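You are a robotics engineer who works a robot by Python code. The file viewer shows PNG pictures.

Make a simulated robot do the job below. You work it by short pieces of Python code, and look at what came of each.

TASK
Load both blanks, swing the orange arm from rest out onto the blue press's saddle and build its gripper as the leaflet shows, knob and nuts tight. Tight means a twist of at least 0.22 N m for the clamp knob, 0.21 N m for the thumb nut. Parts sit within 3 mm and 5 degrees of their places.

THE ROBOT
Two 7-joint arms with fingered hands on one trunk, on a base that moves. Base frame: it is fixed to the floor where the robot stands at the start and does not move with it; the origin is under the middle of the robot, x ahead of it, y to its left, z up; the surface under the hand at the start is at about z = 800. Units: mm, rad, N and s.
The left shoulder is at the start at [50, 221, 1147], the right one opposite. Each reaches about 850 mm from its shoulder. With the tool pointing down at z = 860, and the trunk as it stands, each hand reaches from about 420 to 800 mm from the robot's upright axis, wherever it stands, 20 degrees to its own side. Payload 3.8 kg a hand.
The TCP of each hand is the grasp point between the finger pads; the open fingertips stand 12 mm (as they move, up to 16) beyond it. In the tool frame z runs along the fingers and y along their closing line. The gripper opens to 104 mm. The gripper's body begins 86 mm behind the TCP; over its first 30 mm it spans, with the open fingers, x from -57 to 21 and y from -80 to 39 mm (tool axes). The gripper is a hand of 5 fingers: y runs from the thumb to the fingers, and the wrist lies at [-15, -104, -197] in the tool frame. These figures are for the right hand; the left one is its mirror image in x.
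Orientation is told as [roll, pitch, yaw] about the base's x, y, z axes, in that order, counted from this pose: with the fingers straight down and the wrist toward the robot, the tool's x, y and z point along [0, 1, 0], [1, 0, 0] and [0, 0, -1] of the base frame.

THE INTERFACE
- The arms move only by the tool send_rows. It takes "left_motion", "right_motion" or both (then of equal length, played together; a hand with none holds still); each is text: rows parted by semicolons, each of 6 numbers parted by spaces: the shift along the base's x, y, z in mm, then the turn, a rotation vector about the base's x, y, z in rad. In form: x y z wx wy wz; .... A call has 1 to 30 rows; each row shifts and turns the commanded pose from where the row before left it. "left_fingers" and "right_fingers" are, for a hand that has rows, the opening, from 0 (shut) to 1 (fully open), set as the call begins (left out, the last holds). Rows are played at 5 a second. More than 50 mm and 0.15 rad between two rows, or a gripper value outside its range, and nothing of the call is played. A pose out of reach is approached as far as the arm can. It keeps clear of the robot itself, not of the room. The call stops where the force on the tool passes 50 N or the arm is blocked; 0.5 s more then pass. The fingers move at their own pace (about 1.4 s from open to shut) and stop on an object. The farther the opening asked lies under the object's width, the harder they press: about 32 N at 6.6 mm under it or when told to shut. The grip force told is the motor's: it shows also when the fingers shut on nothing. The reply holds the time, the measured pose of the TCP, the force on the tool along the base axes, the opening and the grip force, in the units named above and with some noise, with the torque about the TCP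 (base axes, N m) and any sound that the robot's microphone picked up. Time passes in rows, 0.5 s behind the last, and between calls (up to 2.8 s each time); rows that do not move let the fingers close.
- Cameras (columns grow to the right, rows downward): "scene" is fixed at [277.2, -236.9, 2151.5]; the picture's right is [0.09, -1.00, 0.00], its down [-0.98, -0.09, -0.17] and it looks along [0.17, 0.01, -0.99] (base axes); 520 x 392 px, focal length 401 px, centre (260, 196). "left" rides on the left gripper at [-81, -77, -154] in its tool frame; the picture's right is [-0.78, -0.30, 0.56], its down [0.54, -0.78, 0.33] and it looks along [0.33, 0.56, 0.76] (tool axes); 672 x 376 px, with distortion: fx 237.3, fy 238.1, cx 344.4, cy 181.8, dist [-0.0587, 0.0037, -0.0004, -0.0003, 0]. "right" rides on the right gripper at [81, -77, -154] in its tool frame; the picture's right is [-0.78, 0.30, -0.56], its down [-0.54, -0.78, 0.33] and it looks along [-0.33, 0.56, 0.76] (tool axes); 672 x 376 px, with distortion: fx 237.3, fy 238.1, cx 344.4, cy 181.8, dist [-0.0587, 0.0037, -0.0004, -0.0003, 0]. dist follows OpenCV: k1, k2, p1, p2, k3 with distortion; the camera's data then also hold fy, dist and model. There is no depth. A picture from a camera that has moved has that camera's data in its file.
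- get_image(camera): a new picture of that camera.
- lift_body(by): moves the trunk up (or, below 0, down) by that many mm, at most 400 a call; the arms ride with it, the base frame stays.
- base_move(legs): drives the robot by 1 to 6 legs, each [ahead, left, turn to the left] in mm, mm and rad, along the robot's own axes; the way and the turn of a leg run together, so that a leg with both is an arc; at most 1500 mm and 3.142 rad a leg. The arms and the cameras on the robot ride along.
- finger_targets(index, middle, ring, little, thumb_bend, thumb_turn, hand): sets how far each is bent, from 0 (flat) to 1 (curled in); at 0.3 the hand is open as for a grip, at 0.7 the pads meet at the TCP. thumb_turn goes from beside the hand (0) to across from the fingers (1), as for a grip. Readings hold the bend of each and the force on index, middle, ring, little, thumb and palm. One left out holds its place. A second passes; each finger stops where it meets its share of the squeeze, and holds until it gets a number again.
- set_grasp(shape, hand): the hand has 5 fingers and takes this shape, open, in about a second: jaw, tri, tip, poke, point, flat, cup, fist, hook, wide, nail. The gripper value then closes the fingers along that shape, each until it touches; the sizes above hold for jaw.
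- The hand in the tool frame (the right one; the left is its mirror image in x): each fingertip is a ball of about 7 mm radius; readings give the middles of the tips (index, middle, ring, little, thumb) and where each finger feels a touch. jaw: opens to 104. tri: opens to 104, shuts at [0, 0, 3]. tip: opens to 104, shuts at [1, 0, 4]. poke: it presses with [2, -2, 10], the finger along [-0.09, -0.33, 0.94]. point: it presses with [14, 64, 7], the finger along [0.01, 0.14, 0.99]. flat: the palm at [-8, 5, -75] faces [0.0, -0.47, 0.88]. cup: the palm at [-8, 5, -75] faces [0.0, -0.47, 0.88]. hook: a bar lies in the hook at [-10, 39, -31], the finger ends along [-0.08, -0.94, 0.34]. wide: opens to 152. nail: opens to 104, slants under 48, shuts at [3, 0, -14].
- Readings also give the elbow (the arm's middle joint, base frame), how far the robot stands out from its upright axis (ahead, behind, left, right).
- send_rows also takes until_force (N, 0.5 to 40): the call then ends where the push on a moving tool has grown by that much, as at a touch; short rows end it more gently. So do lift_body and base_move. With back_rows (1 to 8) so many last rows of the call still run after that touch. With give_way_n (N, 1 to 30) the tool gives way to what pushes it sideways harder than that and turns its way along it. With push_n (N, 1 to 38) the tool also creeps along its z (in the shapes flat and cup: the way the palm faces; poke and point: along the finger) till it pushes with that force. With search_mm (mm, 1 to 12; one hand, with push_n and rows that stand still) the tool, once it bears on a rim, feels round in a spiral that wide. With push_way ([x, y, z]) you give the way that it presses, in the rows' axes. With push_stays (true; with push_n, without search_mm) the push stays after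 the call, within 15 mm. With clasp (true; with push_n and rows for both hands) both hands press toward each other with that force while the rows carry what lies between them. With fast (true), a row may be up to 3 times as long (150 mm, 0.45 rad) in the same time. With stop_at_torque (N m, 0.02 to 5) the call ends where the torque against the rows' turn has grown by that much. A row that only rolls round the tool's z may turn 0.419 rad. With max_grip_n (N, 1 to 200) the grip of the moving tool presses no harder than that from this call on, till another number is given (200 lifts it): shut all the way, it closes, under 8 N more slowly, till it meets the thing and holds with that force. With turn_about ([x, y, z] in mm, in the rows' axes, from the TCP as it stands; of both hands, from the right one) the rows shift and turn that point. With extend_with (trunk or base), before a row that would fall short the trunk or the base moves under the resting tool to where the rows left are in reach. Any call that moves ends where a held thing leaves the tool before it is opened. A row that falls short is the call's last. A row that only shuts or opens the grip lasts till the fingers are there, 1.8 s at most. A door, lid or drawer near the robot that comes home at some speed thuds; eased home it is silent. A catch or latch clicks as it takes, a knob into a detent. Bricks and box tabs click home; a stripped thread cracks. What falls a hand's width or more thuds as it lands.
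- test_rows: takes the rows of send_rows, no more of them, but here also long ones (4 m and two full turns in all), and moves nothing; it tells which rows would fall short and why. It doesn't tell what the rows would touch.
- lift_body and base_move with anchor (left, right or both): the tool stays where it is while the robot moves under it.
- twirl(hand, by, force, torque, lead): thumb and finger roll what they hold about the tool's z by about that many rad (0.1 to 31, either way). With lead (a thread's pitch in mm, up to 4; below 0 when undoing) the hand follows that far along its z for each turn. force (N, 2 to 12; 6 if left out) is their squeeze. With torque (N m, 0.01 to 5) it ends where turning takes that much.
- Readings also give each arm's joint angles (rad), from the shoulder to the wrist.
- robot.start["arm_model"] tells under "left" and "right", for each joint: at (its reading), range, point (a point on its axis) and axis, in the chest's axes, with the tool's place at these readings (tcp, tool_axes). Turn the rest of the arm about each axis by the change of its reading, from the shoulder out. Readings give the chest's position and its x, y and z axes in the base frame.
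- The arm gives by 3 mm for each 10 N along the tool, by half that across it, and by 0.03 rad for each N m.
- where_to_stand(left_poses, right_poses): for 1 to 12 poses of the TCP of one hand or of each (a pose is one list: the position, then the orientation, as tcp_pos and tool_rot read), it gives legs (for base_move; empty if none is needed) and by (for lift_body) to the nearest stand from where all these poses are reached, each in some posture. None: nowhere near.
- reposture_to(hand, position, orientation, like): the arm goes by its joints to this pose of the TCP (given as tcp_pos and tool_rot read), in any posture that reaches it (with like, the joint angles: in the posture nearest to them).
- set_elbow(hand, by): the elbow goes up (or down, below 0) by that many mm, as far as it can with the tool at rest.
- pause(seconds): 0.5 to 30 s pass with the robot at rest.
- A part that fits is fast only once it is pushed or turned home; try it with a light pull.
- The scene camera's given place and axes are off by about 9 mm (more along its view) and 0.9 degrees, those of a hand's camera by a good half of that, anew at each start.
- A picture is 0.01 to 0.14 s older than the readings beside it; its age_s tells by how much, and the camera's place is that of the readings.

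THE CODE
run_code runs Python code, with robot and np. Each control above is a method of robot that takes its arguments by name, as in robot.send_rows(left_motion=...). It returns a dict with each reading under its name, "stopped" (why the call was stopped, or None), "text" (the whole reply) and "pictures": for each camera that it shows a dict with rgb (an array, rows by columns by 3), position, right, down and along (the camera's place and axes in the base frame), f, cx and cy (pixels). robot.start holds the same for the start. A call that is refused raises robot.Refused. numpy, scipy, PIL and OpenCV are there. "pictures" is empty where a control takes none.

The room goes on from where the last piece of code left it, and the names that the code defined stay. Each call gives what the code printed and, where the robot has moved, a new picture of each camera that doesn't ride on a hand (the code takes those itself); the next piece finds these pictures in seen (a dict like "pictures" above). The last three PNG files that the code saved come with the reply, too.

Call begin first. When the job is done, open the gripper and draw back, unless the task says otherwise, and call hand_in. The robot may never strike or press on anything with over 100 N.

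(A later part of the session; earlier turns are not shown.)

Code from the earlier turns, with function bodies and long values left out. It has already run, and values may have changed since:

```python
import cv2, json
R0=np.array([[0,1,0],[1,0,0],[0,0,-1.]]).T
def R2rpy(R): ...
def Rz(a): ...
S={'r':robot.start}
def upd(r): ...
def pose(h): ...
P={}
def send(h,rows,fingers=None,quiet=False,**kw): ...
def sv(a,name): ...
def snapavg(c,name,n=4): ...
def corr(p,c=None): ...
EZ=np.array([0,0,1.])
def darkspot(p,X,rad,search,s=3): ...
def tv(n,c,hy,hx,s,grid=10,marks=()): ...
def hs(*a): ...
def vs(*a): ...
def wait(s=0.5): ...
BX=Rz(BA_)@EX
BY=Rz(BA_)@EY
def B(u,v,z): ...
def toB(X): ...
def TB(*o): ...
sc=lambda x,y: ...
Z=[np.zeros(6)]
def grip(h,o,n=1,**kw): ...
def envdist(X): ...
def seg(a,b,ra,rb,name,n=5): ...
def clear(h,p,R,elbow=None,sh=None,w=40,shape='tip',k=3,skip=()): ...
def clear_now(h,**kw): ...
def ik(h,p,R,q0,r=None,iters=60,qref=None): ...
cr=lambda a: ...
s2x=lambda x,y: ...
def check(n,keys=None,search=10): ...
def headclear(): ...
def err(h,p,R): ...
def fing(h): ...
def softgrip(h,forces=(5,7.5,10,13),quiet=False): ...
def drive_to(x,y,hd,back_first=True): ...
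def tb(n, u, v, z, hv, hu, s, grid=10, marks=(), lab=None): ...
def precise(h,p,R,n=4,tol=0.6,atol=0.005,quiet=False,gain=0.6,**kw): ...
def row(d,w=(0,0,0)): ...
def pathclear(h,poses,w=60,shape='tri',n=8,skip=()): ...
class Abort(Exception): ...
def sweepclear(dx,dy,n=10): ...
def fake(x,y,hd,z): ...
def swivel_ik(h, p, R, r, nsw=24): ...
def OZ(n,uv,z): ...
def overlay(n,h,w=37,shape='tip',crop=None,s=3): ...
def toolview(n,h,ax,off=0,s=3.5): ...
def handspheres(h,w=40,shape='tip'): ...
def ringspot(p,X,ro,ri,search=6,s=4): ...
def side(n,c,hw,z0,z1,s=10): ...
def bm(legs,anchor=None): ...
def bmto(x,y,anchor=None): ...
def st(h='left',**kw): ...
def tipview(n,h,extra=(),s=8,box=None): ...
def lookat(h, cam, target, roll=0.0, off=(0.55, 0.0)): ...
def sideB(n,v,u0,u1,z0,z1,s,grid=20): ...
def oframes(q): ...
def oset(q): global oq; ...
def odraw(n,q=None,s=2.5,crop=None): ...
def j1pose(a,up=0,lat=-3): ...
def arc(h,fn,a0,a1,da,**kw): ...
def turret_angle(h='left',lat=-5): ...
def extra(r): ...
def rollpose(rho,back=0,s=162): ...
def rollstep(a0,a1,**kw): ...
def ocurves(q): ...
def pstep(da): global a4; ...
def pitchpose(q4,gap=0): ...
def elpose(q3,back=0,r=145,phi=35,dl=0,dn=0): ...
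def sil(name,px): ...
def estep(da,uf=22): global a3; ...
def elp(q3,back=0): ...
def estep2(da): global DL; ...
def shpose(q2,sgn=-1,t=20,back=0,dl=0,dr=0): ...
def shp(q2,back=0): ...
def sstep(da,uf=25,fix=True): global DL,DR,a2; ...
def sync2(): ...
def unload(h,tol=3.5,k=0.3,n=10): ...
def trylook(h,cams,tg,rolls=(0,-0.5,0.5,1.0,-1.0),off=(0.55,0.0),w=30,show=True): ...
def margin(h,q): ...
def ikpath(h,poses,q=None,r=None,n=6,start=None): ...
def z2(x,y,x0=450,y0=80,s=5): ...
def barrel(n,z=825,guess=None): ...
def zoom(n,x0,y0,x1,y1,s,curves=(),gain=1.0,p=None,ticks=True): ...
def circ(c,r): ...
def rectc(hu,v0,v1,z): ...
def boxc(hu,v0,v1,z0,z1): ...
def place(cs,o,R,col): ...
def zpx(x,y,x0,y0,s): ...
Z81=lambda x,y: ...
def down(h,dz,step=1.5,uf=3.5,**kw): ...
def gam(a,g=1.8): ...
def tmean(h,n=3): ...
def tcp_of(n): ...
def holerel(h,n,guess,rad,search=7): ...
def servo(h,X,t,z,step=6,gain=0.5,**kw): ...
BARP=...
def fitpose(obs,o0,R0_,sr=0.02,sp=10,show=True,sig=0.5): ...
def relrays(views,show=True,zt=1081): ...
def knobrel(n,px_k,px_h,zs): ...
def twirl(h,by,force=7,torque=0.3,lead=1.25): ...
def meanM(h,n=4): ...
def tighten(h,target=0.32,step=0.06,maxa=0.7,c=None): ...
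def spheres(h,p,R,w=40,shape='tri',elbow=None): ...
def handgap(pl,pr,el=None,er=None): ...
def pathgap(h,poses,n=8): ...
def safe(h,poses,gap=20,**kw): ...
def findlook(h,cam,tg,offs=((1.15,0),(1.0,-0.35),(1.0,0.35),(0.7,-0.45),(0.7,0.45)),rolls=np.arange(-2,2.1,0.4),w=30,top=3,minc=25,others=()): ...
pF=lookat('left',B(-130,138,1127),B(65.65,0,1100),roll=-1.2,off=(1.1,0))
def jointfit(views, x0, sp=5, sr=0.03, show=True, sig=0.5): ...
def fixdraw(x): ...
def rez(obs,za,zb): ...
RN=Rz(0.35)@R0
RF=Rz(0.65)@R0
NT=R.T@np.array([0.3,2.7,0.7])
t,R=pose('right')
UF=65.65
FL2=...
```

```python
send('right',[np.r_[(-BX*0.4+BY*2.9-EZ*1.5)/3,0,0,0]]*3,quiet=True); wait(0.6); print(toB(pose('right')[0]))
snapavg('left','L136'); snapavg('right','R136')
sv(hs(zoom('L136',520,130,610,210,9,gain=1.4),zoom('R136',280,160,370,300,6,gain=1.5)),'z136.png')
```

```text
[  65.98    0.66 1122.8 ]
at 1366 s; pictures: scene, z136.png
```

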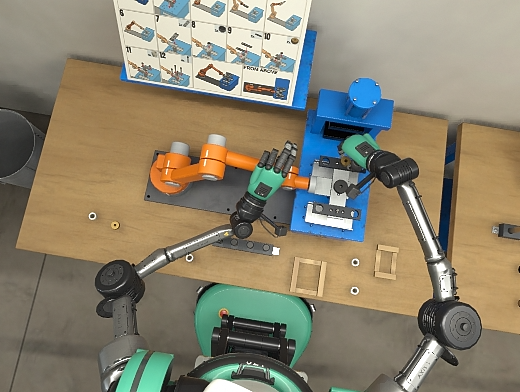

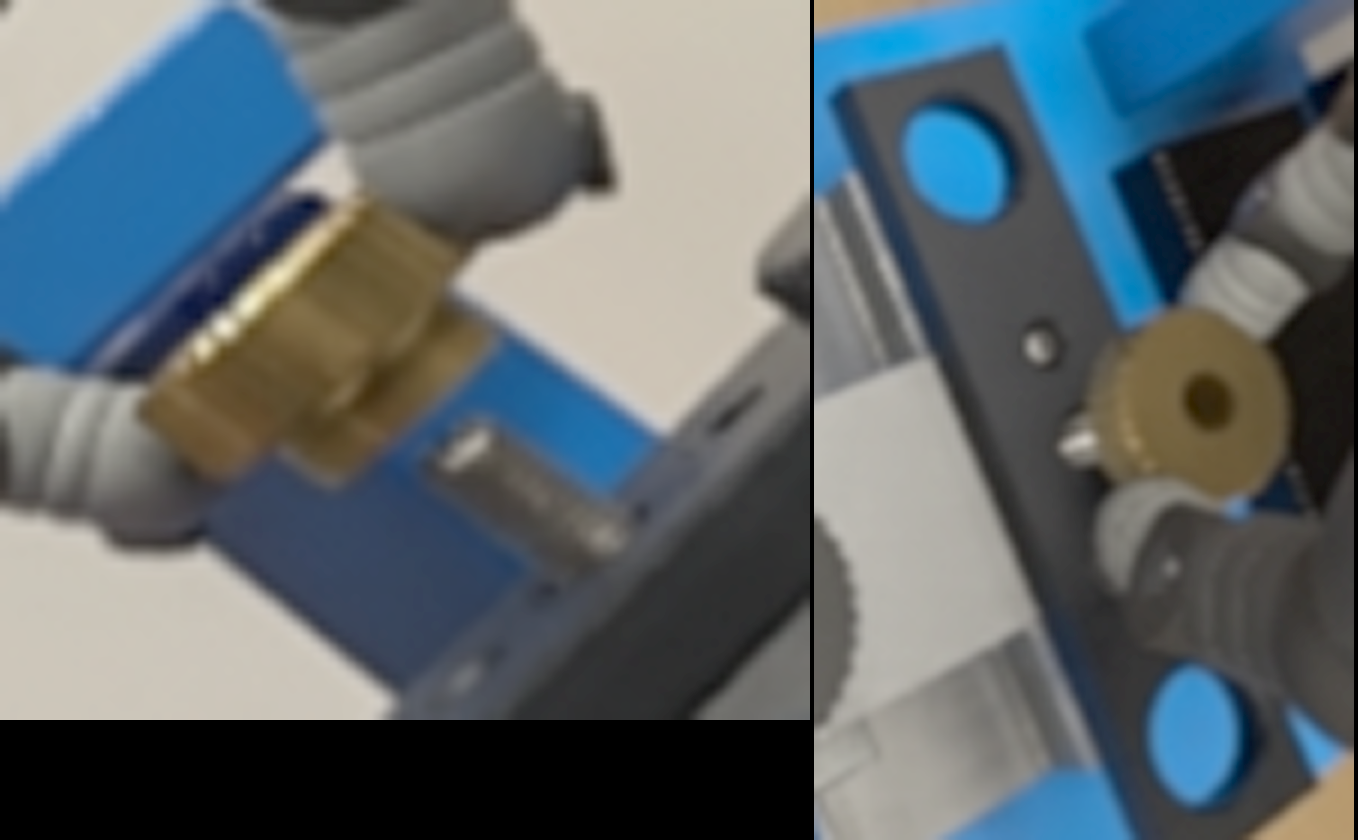

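```python
o=814
BARP['sF']=(65.65,0,22.3); BARP['sN']=(-65.65,0,22.6)
x=jointfit([('L136',(520,130,9),rez(FL2,(500,110,7),(520,130,9)),[((0,0,0),(418,411)),((0,0,16),(250,303))]),
  ('R136',(280,160,6),[((UF-14.5,64,8),(854-o,87)),((UF+14.5,64,8),(1003-o,47)),((UF+14.5,-64,8),(1316-o,778)),((UF,47.5,8),(965-o,158)),((UF,16,8),(1043-o,343))],[((0,0,16),(1211-o,402))])],(UF,0,25),sr=0.02)
if np.abs(x[:2]).max()<1.3:
    r=send('right',Z*15,push_n=2.5); r=wait(0.6); print(toB(pose('right')[0])); fing('right')
    snapavg('left','L137'); snapavg('right','R137')
    sv(hs(zoom('L137',520,130,610,210,9,gain=1.4),zoom('R137',280,160,370,300,5,gain=1.5)),'z137.png')
```

```text
part at [66.91 -0.81 24.92] offset [ 1.26 -0.81 -0.08] +- [0.63 0.45 0.31] rot mrad [-15.54   9.36   0.  ] +- [17.56 18.86 20.  ] 
 cam shifts [array([ 0.11, -0.94,  1.24]), array([-1.91, -0.49,  0.37])] res [-0.7 -1.5  1.5 -0.3 -1.  -0.7  1.2  0.5 -0.3  2.3 -0.4 -0.2 -0.1  0.7  0.1 -0.7 -0.7 -0.3  0.2 -0.2 -0.5  0.2  0.6  0.2  0.3  0.2  0.  -0. ]
t=1369.6 right pos [573.0, -451.6, 1111.3] rot [-0.001, 0.002, 0.653] F [1.0, 0.6, 2.4] M [0.01, -0.01, 0.02] w 20.4 g 7.4 stop: None left_mean force=[-0.01, 0.05, -0.03] right_mean force=[0.28, 0.33, -0.08] right_touch=[[0.4, 12.8, 3.7], None, None, None, [0.8, -14.5, 2.7]] right joints allow a turn about the tool's z of=[2.269, -0.698]
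[  66.35    1.19 1111.2 ]
right w 20.4 g 6.8 ff [7.3, 0.0, 0.1, 0.0, 6.9, 0.0] tips [[0.9, 17.3, 3.5], [-0.2, -19.2, 2.7]] F [0.58, 0.05, 2.24] M [-0.03, -0.02, -0.02] right_touch=[[0.2, 13.0, 3.5], None, None, None, [1.4, -13.5, 3.1]]
at 1370 s; pictures: scene, z137.png
```

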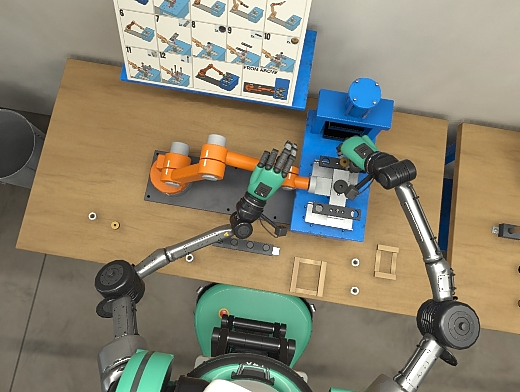

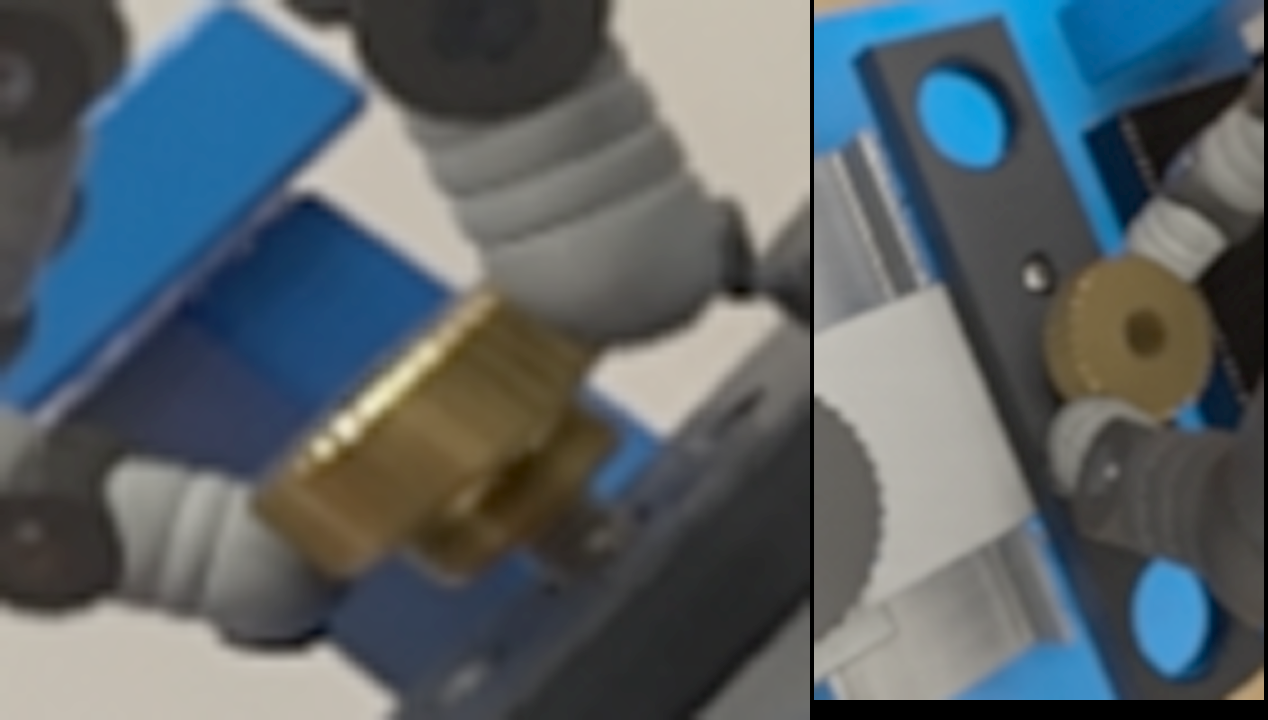

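```python
t0=pose('right')[0]; ztop=t0[2]+1.0
grip('right',0.33,n=3)
X,t=holerel('right','R138',np.r_[(t0+RF@NT)[:2],ztop],4.0,4)
servo('right',X,t,t[2],gain=0.6)
X,t=holerel('right','R139',X,4.0,4); print(pose('right')[1].T@(X-t))
sv(hs(tv('R138',np.r_[t[:2],ztop],20,20,10,marks=[(X[0],X[1],0,13)]),tv('R139',np.r_[t[:2],ztop],20,20,10,marks=[(t[0],t[1],0,13)])),'nut139.png')
```

```text
R138 score 0.93 hole [ 572.32 -451.42 1112.2 ] minus TCP [-0.18  1.38  3.5 ]
R139 score 0.95 hole [ 572.07 -451.45 1112.2 ] minus TCP [-0.53  1.15  3.4 ]
[ 1.24  0.27 -3.4 ]
at 1373 s; pictures: scene, nut139.png
```

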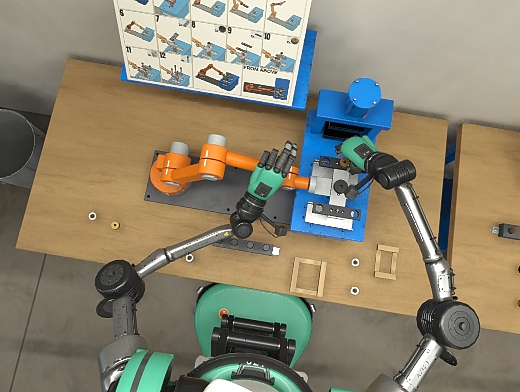

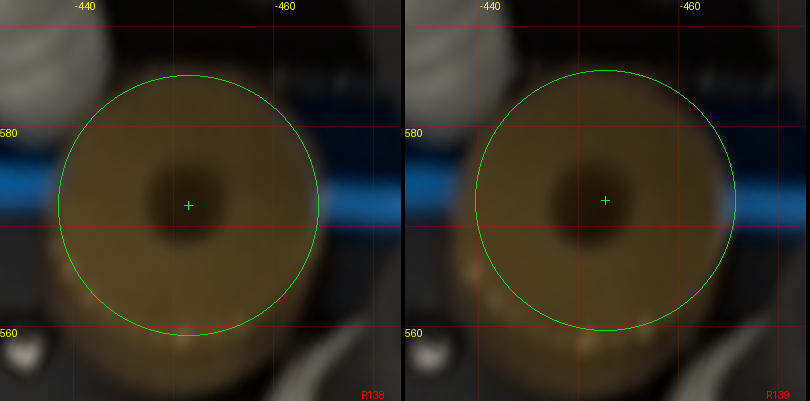

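```python
r=twirl('right',13,force=6,torque=0.08)
snapavg('left','L140'); snapavg('right','R140')
sv(hs(zoom('L140',530,140,620,220,9,gain=1.4),zoom('R140',280,160,370,300,5,gain=1.5)),'z140.png')
```

```text
t 1413.1 [  66.62    1.7  1107.2 ] [-0.    0.    0.65] F [0.6, 0.1, 0.4] w 26.5 stopped: None {'fingers rolled': 13.038, 'strokes': 19} {'right_mean force': [1.4, -0.3, 0.22]}
at 1413 s; pictures: scene, z140.png
```

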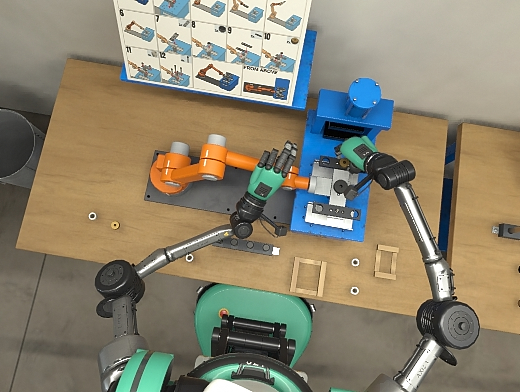

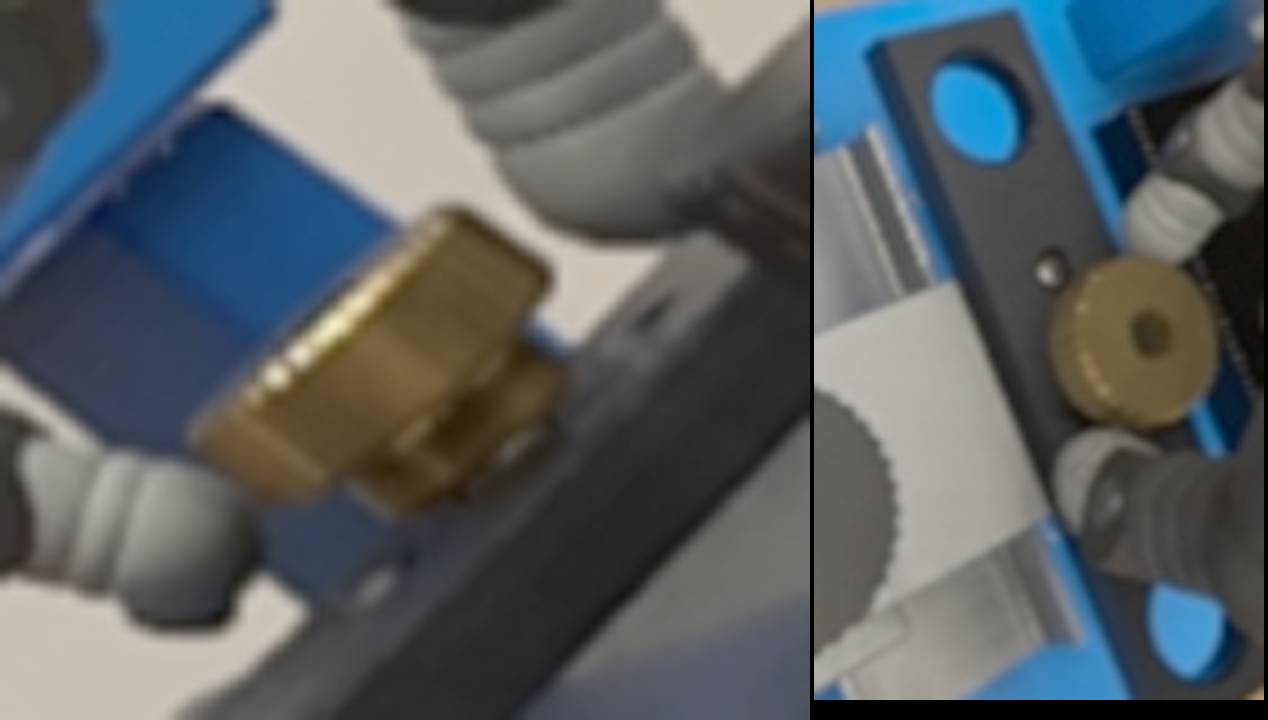

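```python
r=twirl('right',14,force=6,torque=0.08)
snapavg('left','L141'); snapavg('right','R141')
sv(hs(zoom('L141',530,140,620,220,9,gain=1.4),zoom('R141',280,160,370,300,5,gain=1.5)),'z141.png')
```

```text
t 1437.7 [  66.2     0.38 1106.3 ] [-0.    0.    0.65] F [0.5, 0.8, 0.0] w 29.9 stopped: the twist at the wrist rose to the torque asked for {'fingers rolled': 7.732, 'strokes': 11} {'right_mean force': [-0.56, -0.51, 0.06]}
at 1438 s; pictures: scene, z141.png
```

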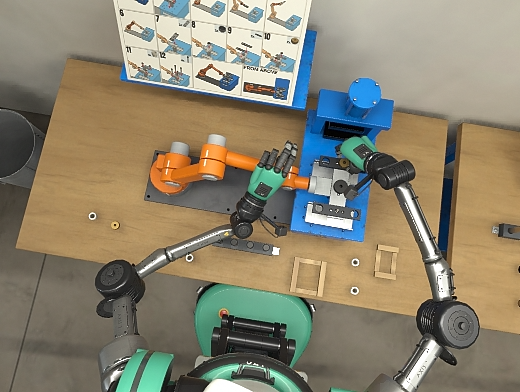

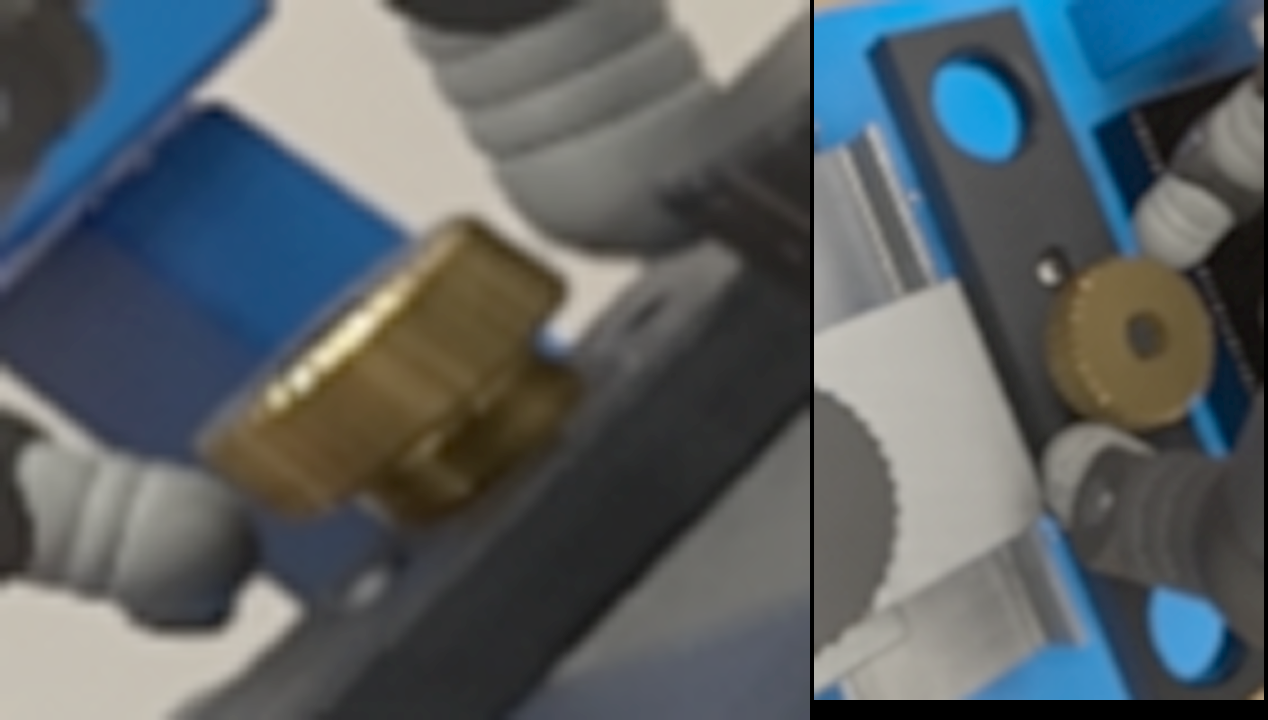

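```python
send('right',[np.r_[0,0,8,0,0,0]]*5,quiet=True)
upd(robot.set_grasp(shape='tri',hand='right')); grip('right',0.38,n=5)
RT=Rz(0.9)@R0
safe('right',[(B(UF,0.8,1135),RT)],w=40)
X,t=holerel('right','R142',B(UF,0.8,1105),4.0,4)
servo('right',X,t,1118,gain=0.6,step=6,until_force=4)
X,t=holerel('right','R143',X,4.0,4)
servo('right',X,t,1104.3,gain=0.5,step=4,until_force=4)
X,t=holerel('right','R144',X,4.0,4); print(pose('right')[1].T@(X-t))
snapavg('left','L144')
sv(hs(zoom('L144',530,140,620,220,9,gain=1.4),tv('R144',np.r_[t[:2],1105],25,25,10,marks=[(t[0],t[1],0,13)])),'z144.png')
```

```text
hand gap (102, 'finger', 'finger')
right [ 571.6 -453.  1135.3] elbow [206.4, -637.8, 1286.9] [(33, 'cyl', 'knuckle'), (45, 'frame', 'knuckle')]
R142 score 0.94 hole [ 574.4  -451.59 1105.  ] minus TCP [  2.8    1.41 -30.3 ]
R143 score 0.92 hole [ 575.31 -451.38 1105.  ] minus TCP [  0.91   0.22 -12.9 ]
R144 score 0.90 hole [ 574.68 -451.11 1105.  ] minus TCP [ 0.28  2.59 -0.7 ]
[1.4 2.2 0.7]
at 1447 s; pictures: scene, z144.png
```

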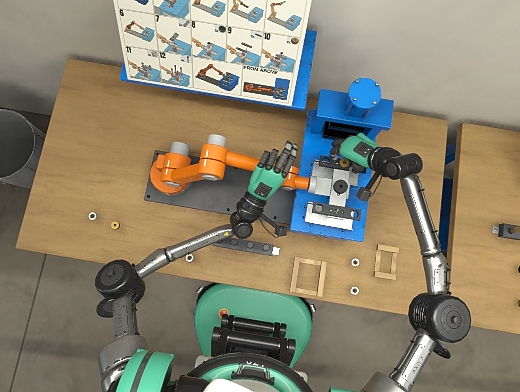

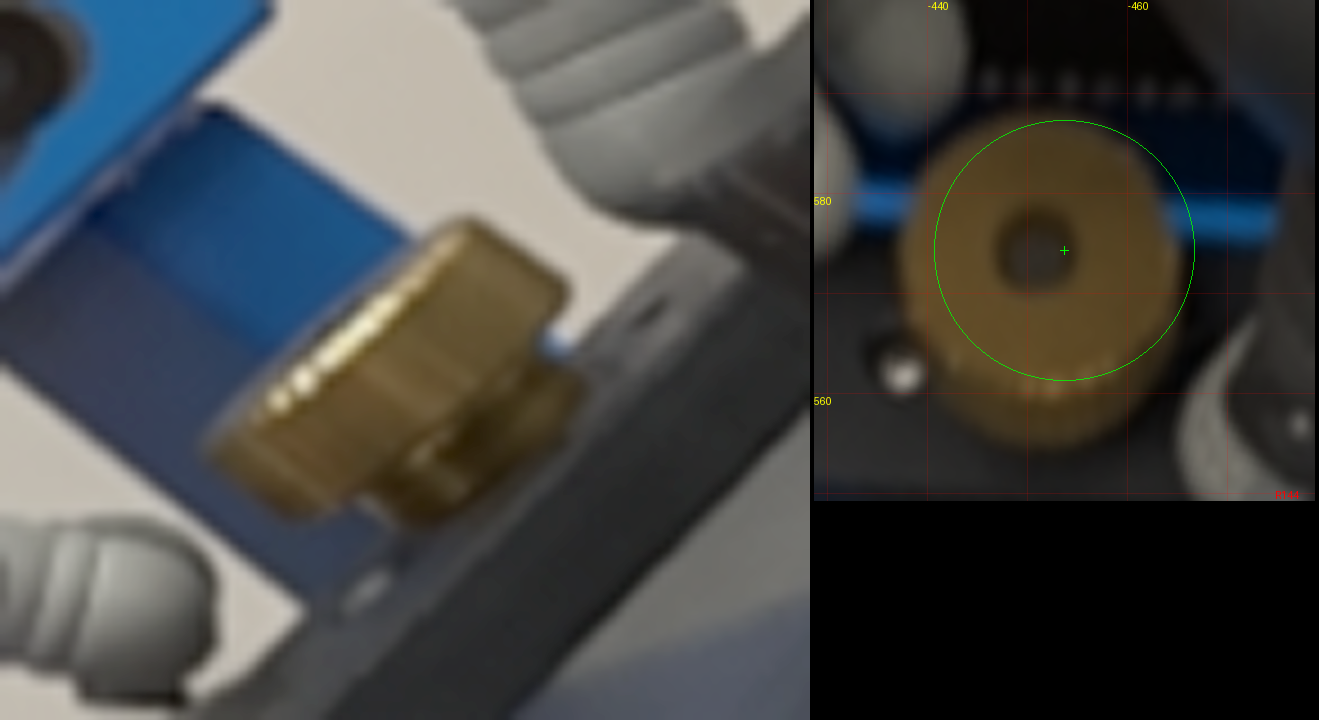

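```python
servo('right',X,t,t[2]-0.3,gain=0.6)
X,t=holerel('right','R145',X,4.0,4); print(pose('right')[1].T@(X-t))
grip('right',0.3,n=2); softgrip('right',(4,8,14,22))
print(meanM('right',2))
log=tighten('right',target=0.30,step=0.08,maxa=0.85)
snapavg('left','L146'); snapavg('right','R146')
sv(hs(zoom('L146',530,140,620,220,9,gain=1.4),zoom('R146',280,170,390,300,5,gain=1.5)),'z146.png')
```

```text
R145 score 0.92 hole [ 574.53 -451.38 1105.  ] minus TCP [-0.07 -0.28  1.3 ]
[-0.12 -0.27 -1.3 ]
right w 15.0 g 15.6 ff [9.5, 5.3, 0.0, 0.0, 13.0, 0.0] tips [[9.3, 13.8, 4.2], [-10.4, 10.4, 3.1], [-1.8, -17.7, 2.9]] F [1.33, -0.63, 0.43] M [0.03, 0.0, -0.02] right_touch=[[8.2, 9.3, 3.7], [-6.5, 8.5, 3.2], None, None, [-0.6, -16.3, 1.7]]
(array([ 0.  ,  0.01, -0.02]), array([ 1.64, -0.46,  0.03]))
a 0.08 yaw 0.821 T 0.035 F [ 2.08 -0.92  0.11] w 13.6 ff [15.5, 9.4, 0.1, 0.1, 20.7] touch [[5.4, 10.6, 4.1], [-5.5, 8.1, 3.6], [-1.2, -16.6, 1.6]]  
a 0.16 yaw 0.747 T 0.150 F [ 2.08  0.35 -0.34] w 13.5 ff [16.7, 9.4, 0.0, 0.0, 21.3] touch [[6.0, 10.0, 3.7], [-5.3, 8.2, 4.4], [-1.8, -16.8, 1.8]]  
a 0.24 yaw 0.667 T 0.155 F [ 2.77 -1.02  0.14] w 13.1 ff [15.0, 7.1, 0.0, 0.1, 20.8] touch [[8.2, 9.6, 4.3], [-6.1, 8.4, 4.4], [-1.4, -15.2, 2.7]]  
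a 0.32 yaw 0.584 T 0.170 F [ 2.27 -3.37  0.01] w 13.0 ff [14.9, 6.7, 0.0, 0.0, 21.5] touch [[7.9, 10.5, 3.6], [-6.6, 6.7, 2.8], [-1.0, -16.1, 2.3]]  
a 0.40 yaw 0.506 T 0.205 F [ 2.66 -4.27  0.19] w 12.9 ff [17.0, 7.1, 0.0, 0.0, 23.8] touch [[8.1, 9.7, 3.7], [-5.7, 6.9, 3.4], [-0.1, -15.4, 1.7]]  
a 0.48 yaw 0.426 T 0.230 F [ 2.5  -4.11  0.23] w 12.9 ff [18.1, 5.5, 0.0, 0.0, 24.8] touch [[6.8, 9.7, 4.2], [-7.7, 7.1, 3.6], [0.9, -16.9, 2.2]]  
a 0.56 yaw 0.338 T 0.075 F [ 3.67 -6.34  0.05] w 11.4 ff [17.4, 2.8, 0.0, 0.0, 21.2] touch [[10.9, 10.7, 5.4], [-3.3, 3.8, 1.6], [4.8, -15.2, 2.5]]  
a 0.64 yaw 0.258 T 0.020 F [ 2.29 -9.66  0.68] w 11.4 ff [16.8, 0.4, 0.1, 0.0, 17.5] touch [[6.0, 11.7, 4.9], [-2.9, 4.6, 2.7], [2.9, -14.3, 1.6]]
at 1469 s; pictures: scene, z146.png
```

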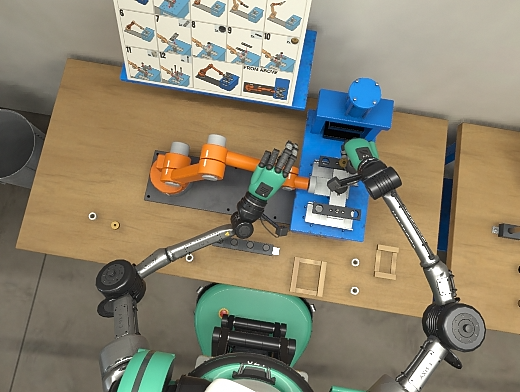

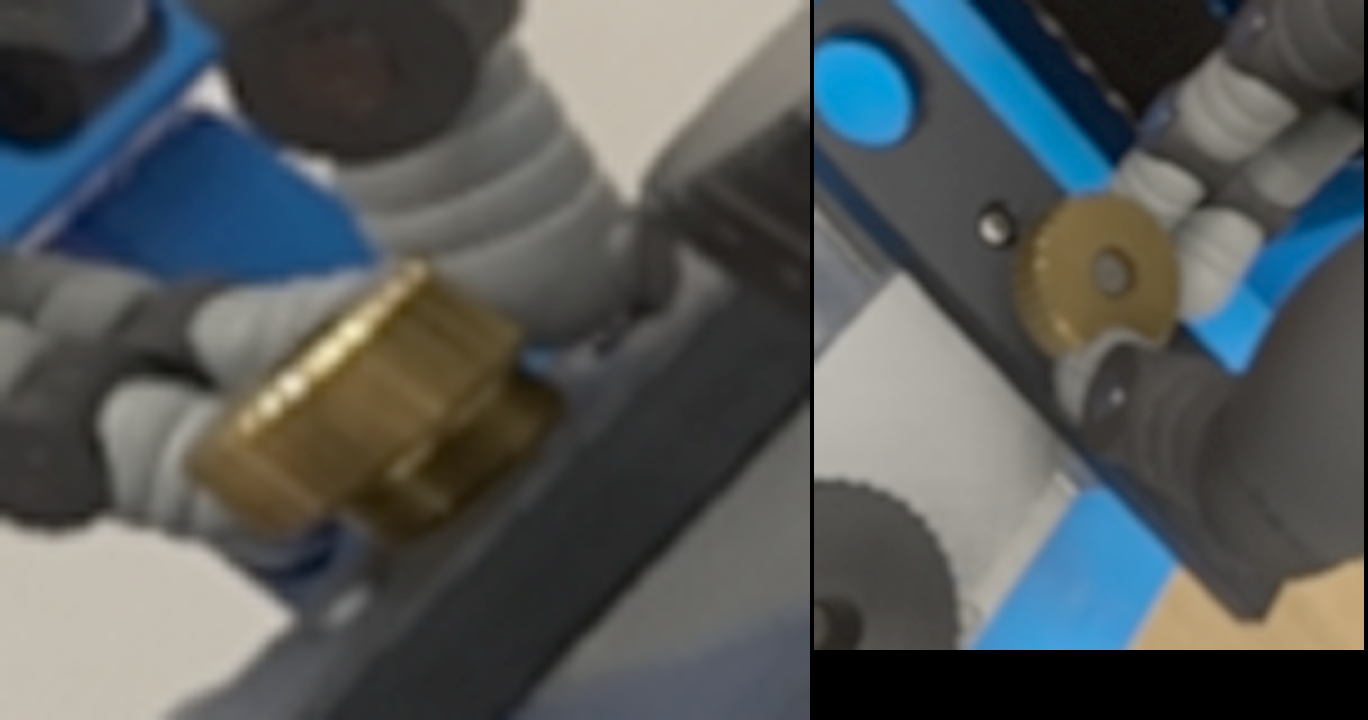

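```python
grip('right',0.38,n=4); print(extra(S['r'])); wait(0.5)
X,t=holerel('right','R147',B(UF,0.8,1105),4.0,7)
send('right',[np.r_[0,0,6,0,0,0]]*3,quiet=True)
RT=Rz(0.6)@R0
precise('right',np.r_[X[:2],1118],RT)
X,t=holerel('right','R148',X,4.0,4)
servo('right',X,t,1104,gain=0.5,step=4,until_force=4)
X,t=holerel('right','R149',X,4.0,4); print(pose('right')[1].T@(X-t))
```

```text
{}
R147 score 0.54 hole [ 574.81 -452.04 1105.  ] minus TCP [-0.99  7.26  1.6 ]
right at [ 575.5 -452.  1118.8] bench [  68.87    0.94 1118.8 ] err [-0.69 -0.04 -0.8 ] [-3.35  1.34 -3.  ] F [-0.39, -0.16, 0.33]
R148 score 0.90 hole [ 573.97 -451.96 1105.  ] minus TCP [ -1.53   0.04 -13.8 ]
R149 score 0.95 hole [ 573.1  -451.56 1105.  ] minus TCP [0.3  0.14 2.2 ]
[-0.05  0.34 -2.2 ]
at 1481 s; pictures: scene
```

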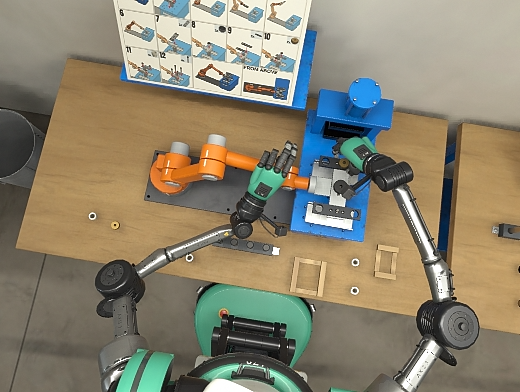

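```python
def tighten2(h,X,target=0.28,step=0.06,maxa=0.6,rad=4.0,bias=0.0):
    a=0; zt=X[2]; log=[]
    while a<maxa:
        r=send(h,[np.r_[0,0,0,0,0,-step/2]]*2,quiet=True); a+=step; ex=extra(r); s=r['stopped']
        M,F=meanM(h,3); r=S['r']; tc=r.get(h+'_touch')
        snapavg(h,'tmp',2); t,R=pose(h); mx,X=darkspot(corr('tmp'),np.r_[t[:2],zt],rad,6); o=R.T@(X-t)
        T_=M[2]+np.cross((t-X)/1000*[1,1,0],F)[2]; log.append(T_)
        print('a %.2f yaw %.3f T %.3f'%(a,R2rpy(R)[2],T_),'F',F,'nut in tool',o[:2],'(%.2f)'%mx,'t',t,'w',r[h+'_width'],'ff',r[h+'_finger forces'][:5],s or '',ex or '')
        if T_>target or s or np.linalg.norm(F)>9 or not tc or abs(o[0])>4: break
        if abs(o[0]-bias)>1.2 and mx>0.6: send(h,[np.r_[R[:,0]*(o[0]-bias)*0.6,0,0,0]],quiet=True)
    return log
send('right',[np.r_[0,0,0.8,0,0,0]],quiet=True)
grip('right',0.3,n=2); softgrip('right',(4,8,14,21,28)); grip('right',0,n=4); fing('right')
log=tighten2('right',X)
```

```text
t=1486.9 right pos [581.6, -462.9, 1107.3] rot [-0.016, -0.012, 0.58] F [4.0, -7.2, 0.9] M [0.0, -0.01, -0.01] w 0.1 g 20.7 stop: stopped in row 2 (right hand): the held thing left the tool; the commanded pose is now the measured one left_mean force=[0.03, 0.06, -0.21] right_mean force=[21.6, -8.87, 2.67] right_touch=[[10.7, 2.0, -5.9], None, None, None, None] right joints allow a turn about the tool's z of=[2.094, -0.698] stopped in row 2 (right hand)=the held thing left the tool; the commanded pose is now the measured one
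right w 0.1 g 21.1 ff [9.2, 0.1, 0.1, 0.1, 0.1, 0.0] tips [[5.7, -6.0, -1.2], [-9.9, -10.4, -4.0], [1.7, 16.7, -7.7]] F [2.95, -4.26, 1.05] M [0.03, 0.01, 0.01] right_touch=[[9.6, 2.1, -7.8], None, None, None, None]
right w 0.1 g 20.8 ff [0.0, 0.0, 0.1, 0.0, 0.1, 0.1] tips [[6.2, -6.3, -0.7], [-11.2, -9.9, -4.2], [1.7, 16.7, -7.7]] F [2.16, -4.02, 1.83] M [0.02, 0.0, 0.02]
a 0.06 yaw 0.527 T 0.023 F [ 0.44 -4.08  1.3 ] nut in tool [ 0.03 -0.01] (-1.00) t [ 581.9 -462.2 1106.9] w 0.1 ff [0.1, 0.0, 0.1, 0.0, 0.0]
at 1490 s; pictures: scene
```

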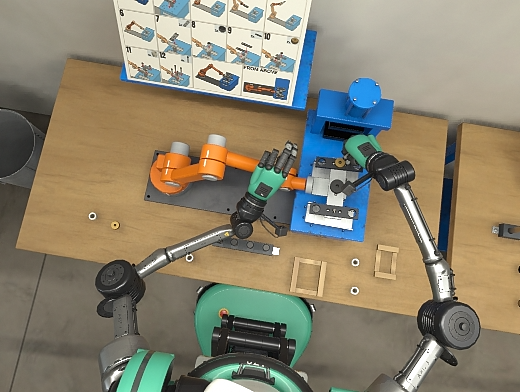

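```python
R=pose('right')[1]
send('right',[np.r_[-R[:,0]*1.5+EZ*3,0,0,0]]*3+[np.r_[0,0,6,0,0,0]]*4,until_force=10)
grip('right',0.38,n=4); fing('right')
snapavg('left','L150'); snapavg('right','R150')
a=cv2.resize(P['L141']['rgb'][90:376,380:672],None,fx=2.5,fy=2.5,interpolation=cv2.INTER_CUBIC); b=cv2.resize(P['L150']['rgb'][90:376,380:672],None,fx=2.5,fy=2.5,interpolation=cv2.INTER_CUBIC)
sv(hs(a,b),'cmp150.png'); sv(cv2.resize(P['R150']['rgb'],None,fx=2,fy=2,interpolation=cv2.INTER_CUBIC),'R150.png')
print(P['L141']['position'],P['L150']['position'])
```

```text
t=1492.4 right pos [584.8, -462.9, 1140.7] rot [-0.016, -0.007, 0.528] F [-0.4, 0.3, -0.1] M [-0.02, -0.01, 0.01] w 0.1 g 21.0 stop: None right joints allow a turn about the tool's z of=[2.094, -0.873]
right w 36.8 g 0.1 ff [0.0, 0.1, 0.1, 0.0, 0.0, 0.0] tips [[8.3, 26.9, 3.9], [-7.8, 27.1, 3.6], [0.6, -28.1, 2.5]] F [0.01, -0.1, 0.08] M [-0.01, -0.01, 0.02]
[ 386.2 -301.3 1126.3] [ 385.1 -301.7 1126. ]
at 1495 s; pictures: scene, cmp150.png, R150.png
```

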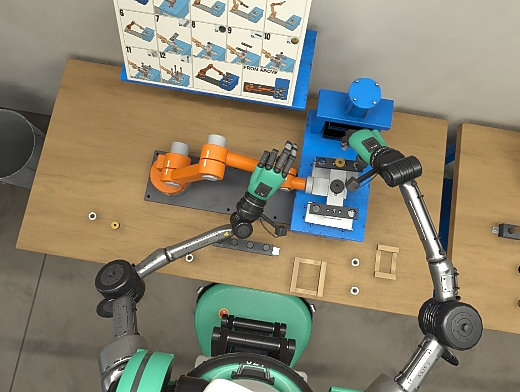

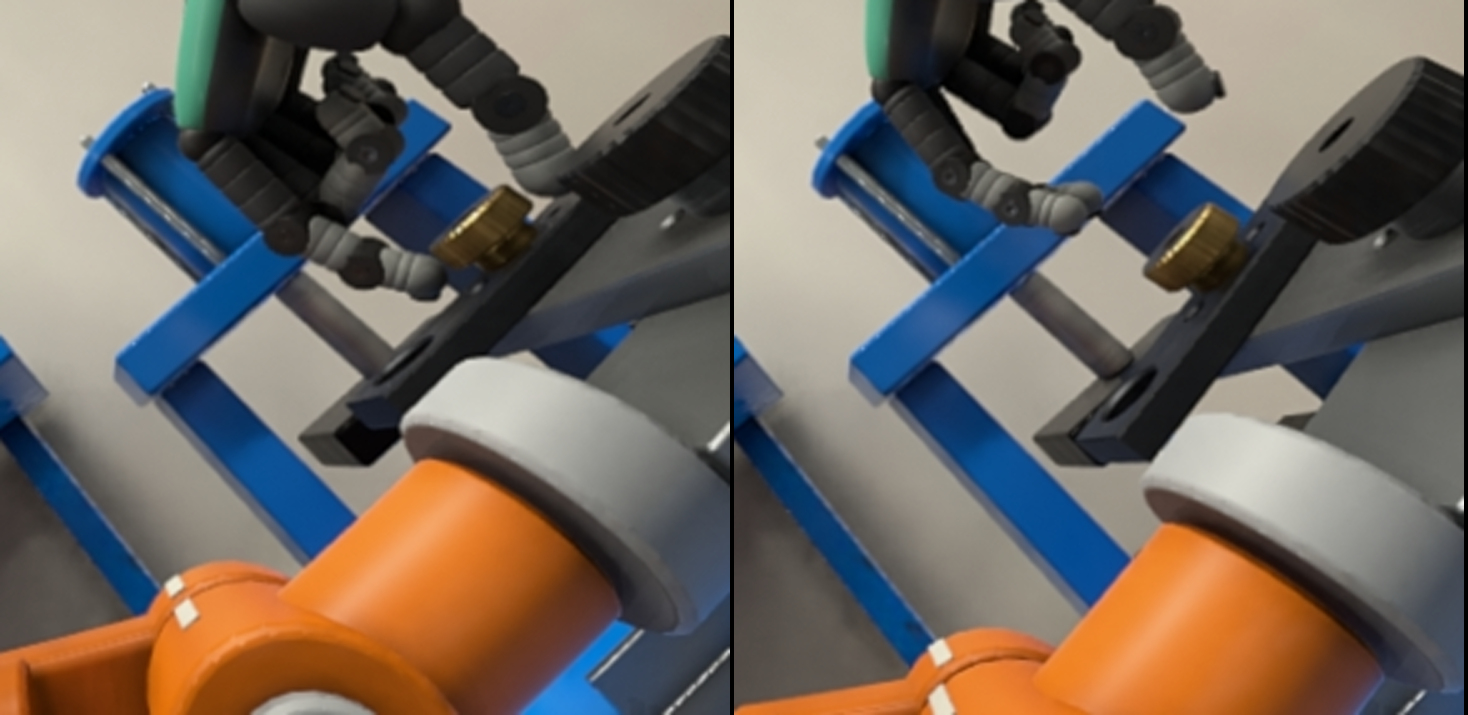

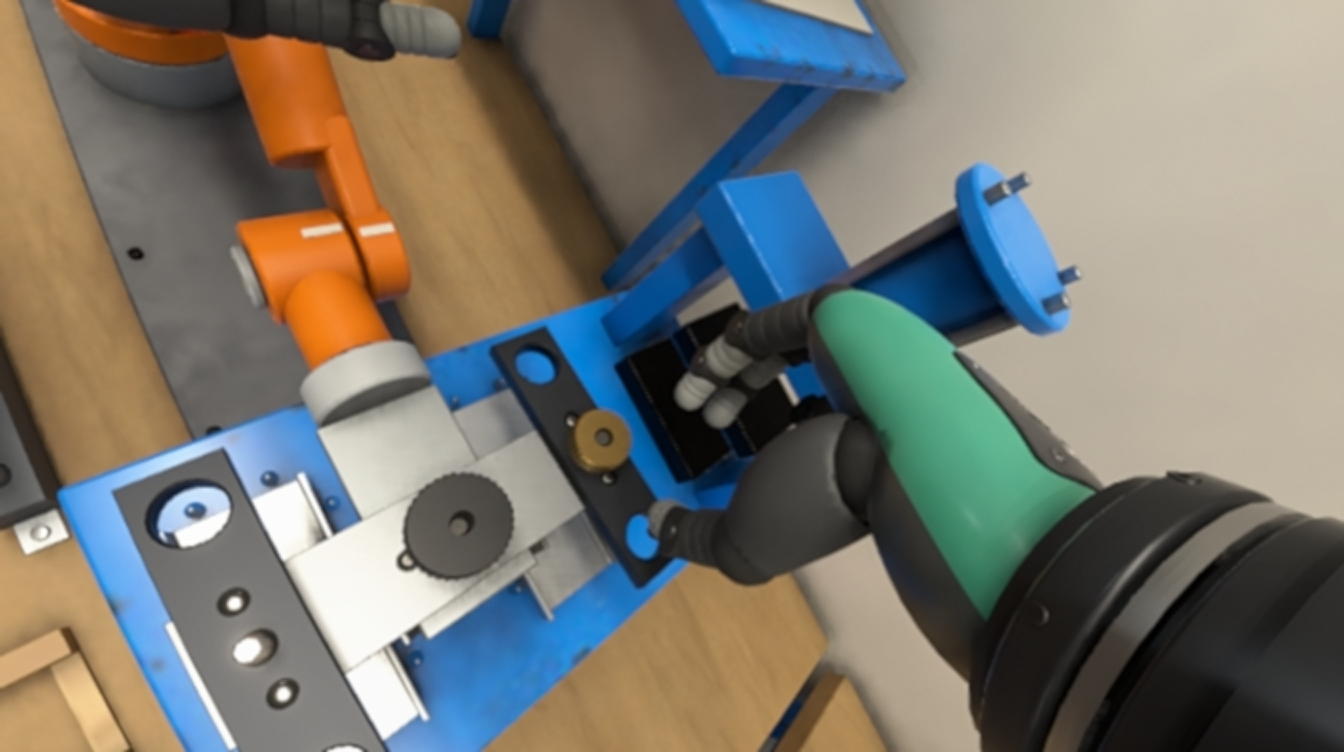

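```python
check('R150')
sv(zoom('R150',40,80,350,376,4.3,gain=1.2),'z150r.png')
sv(zoom('L150',440,100,672,376,4.5,gain=1.3),'z150l.png')
```

```text
R150 seen - map: [('b4', array([ 0.3, -0.4])), ('pin1', array([ 0.3, -2.5])), ('pin5', array([ 5.4, -1.2])), ('pin6', array([ 0.5, -1.1])), ('pin7', array([-0.1, -1.2]))]
at 1495 s; pictures: z150r.png, z150l.png
```

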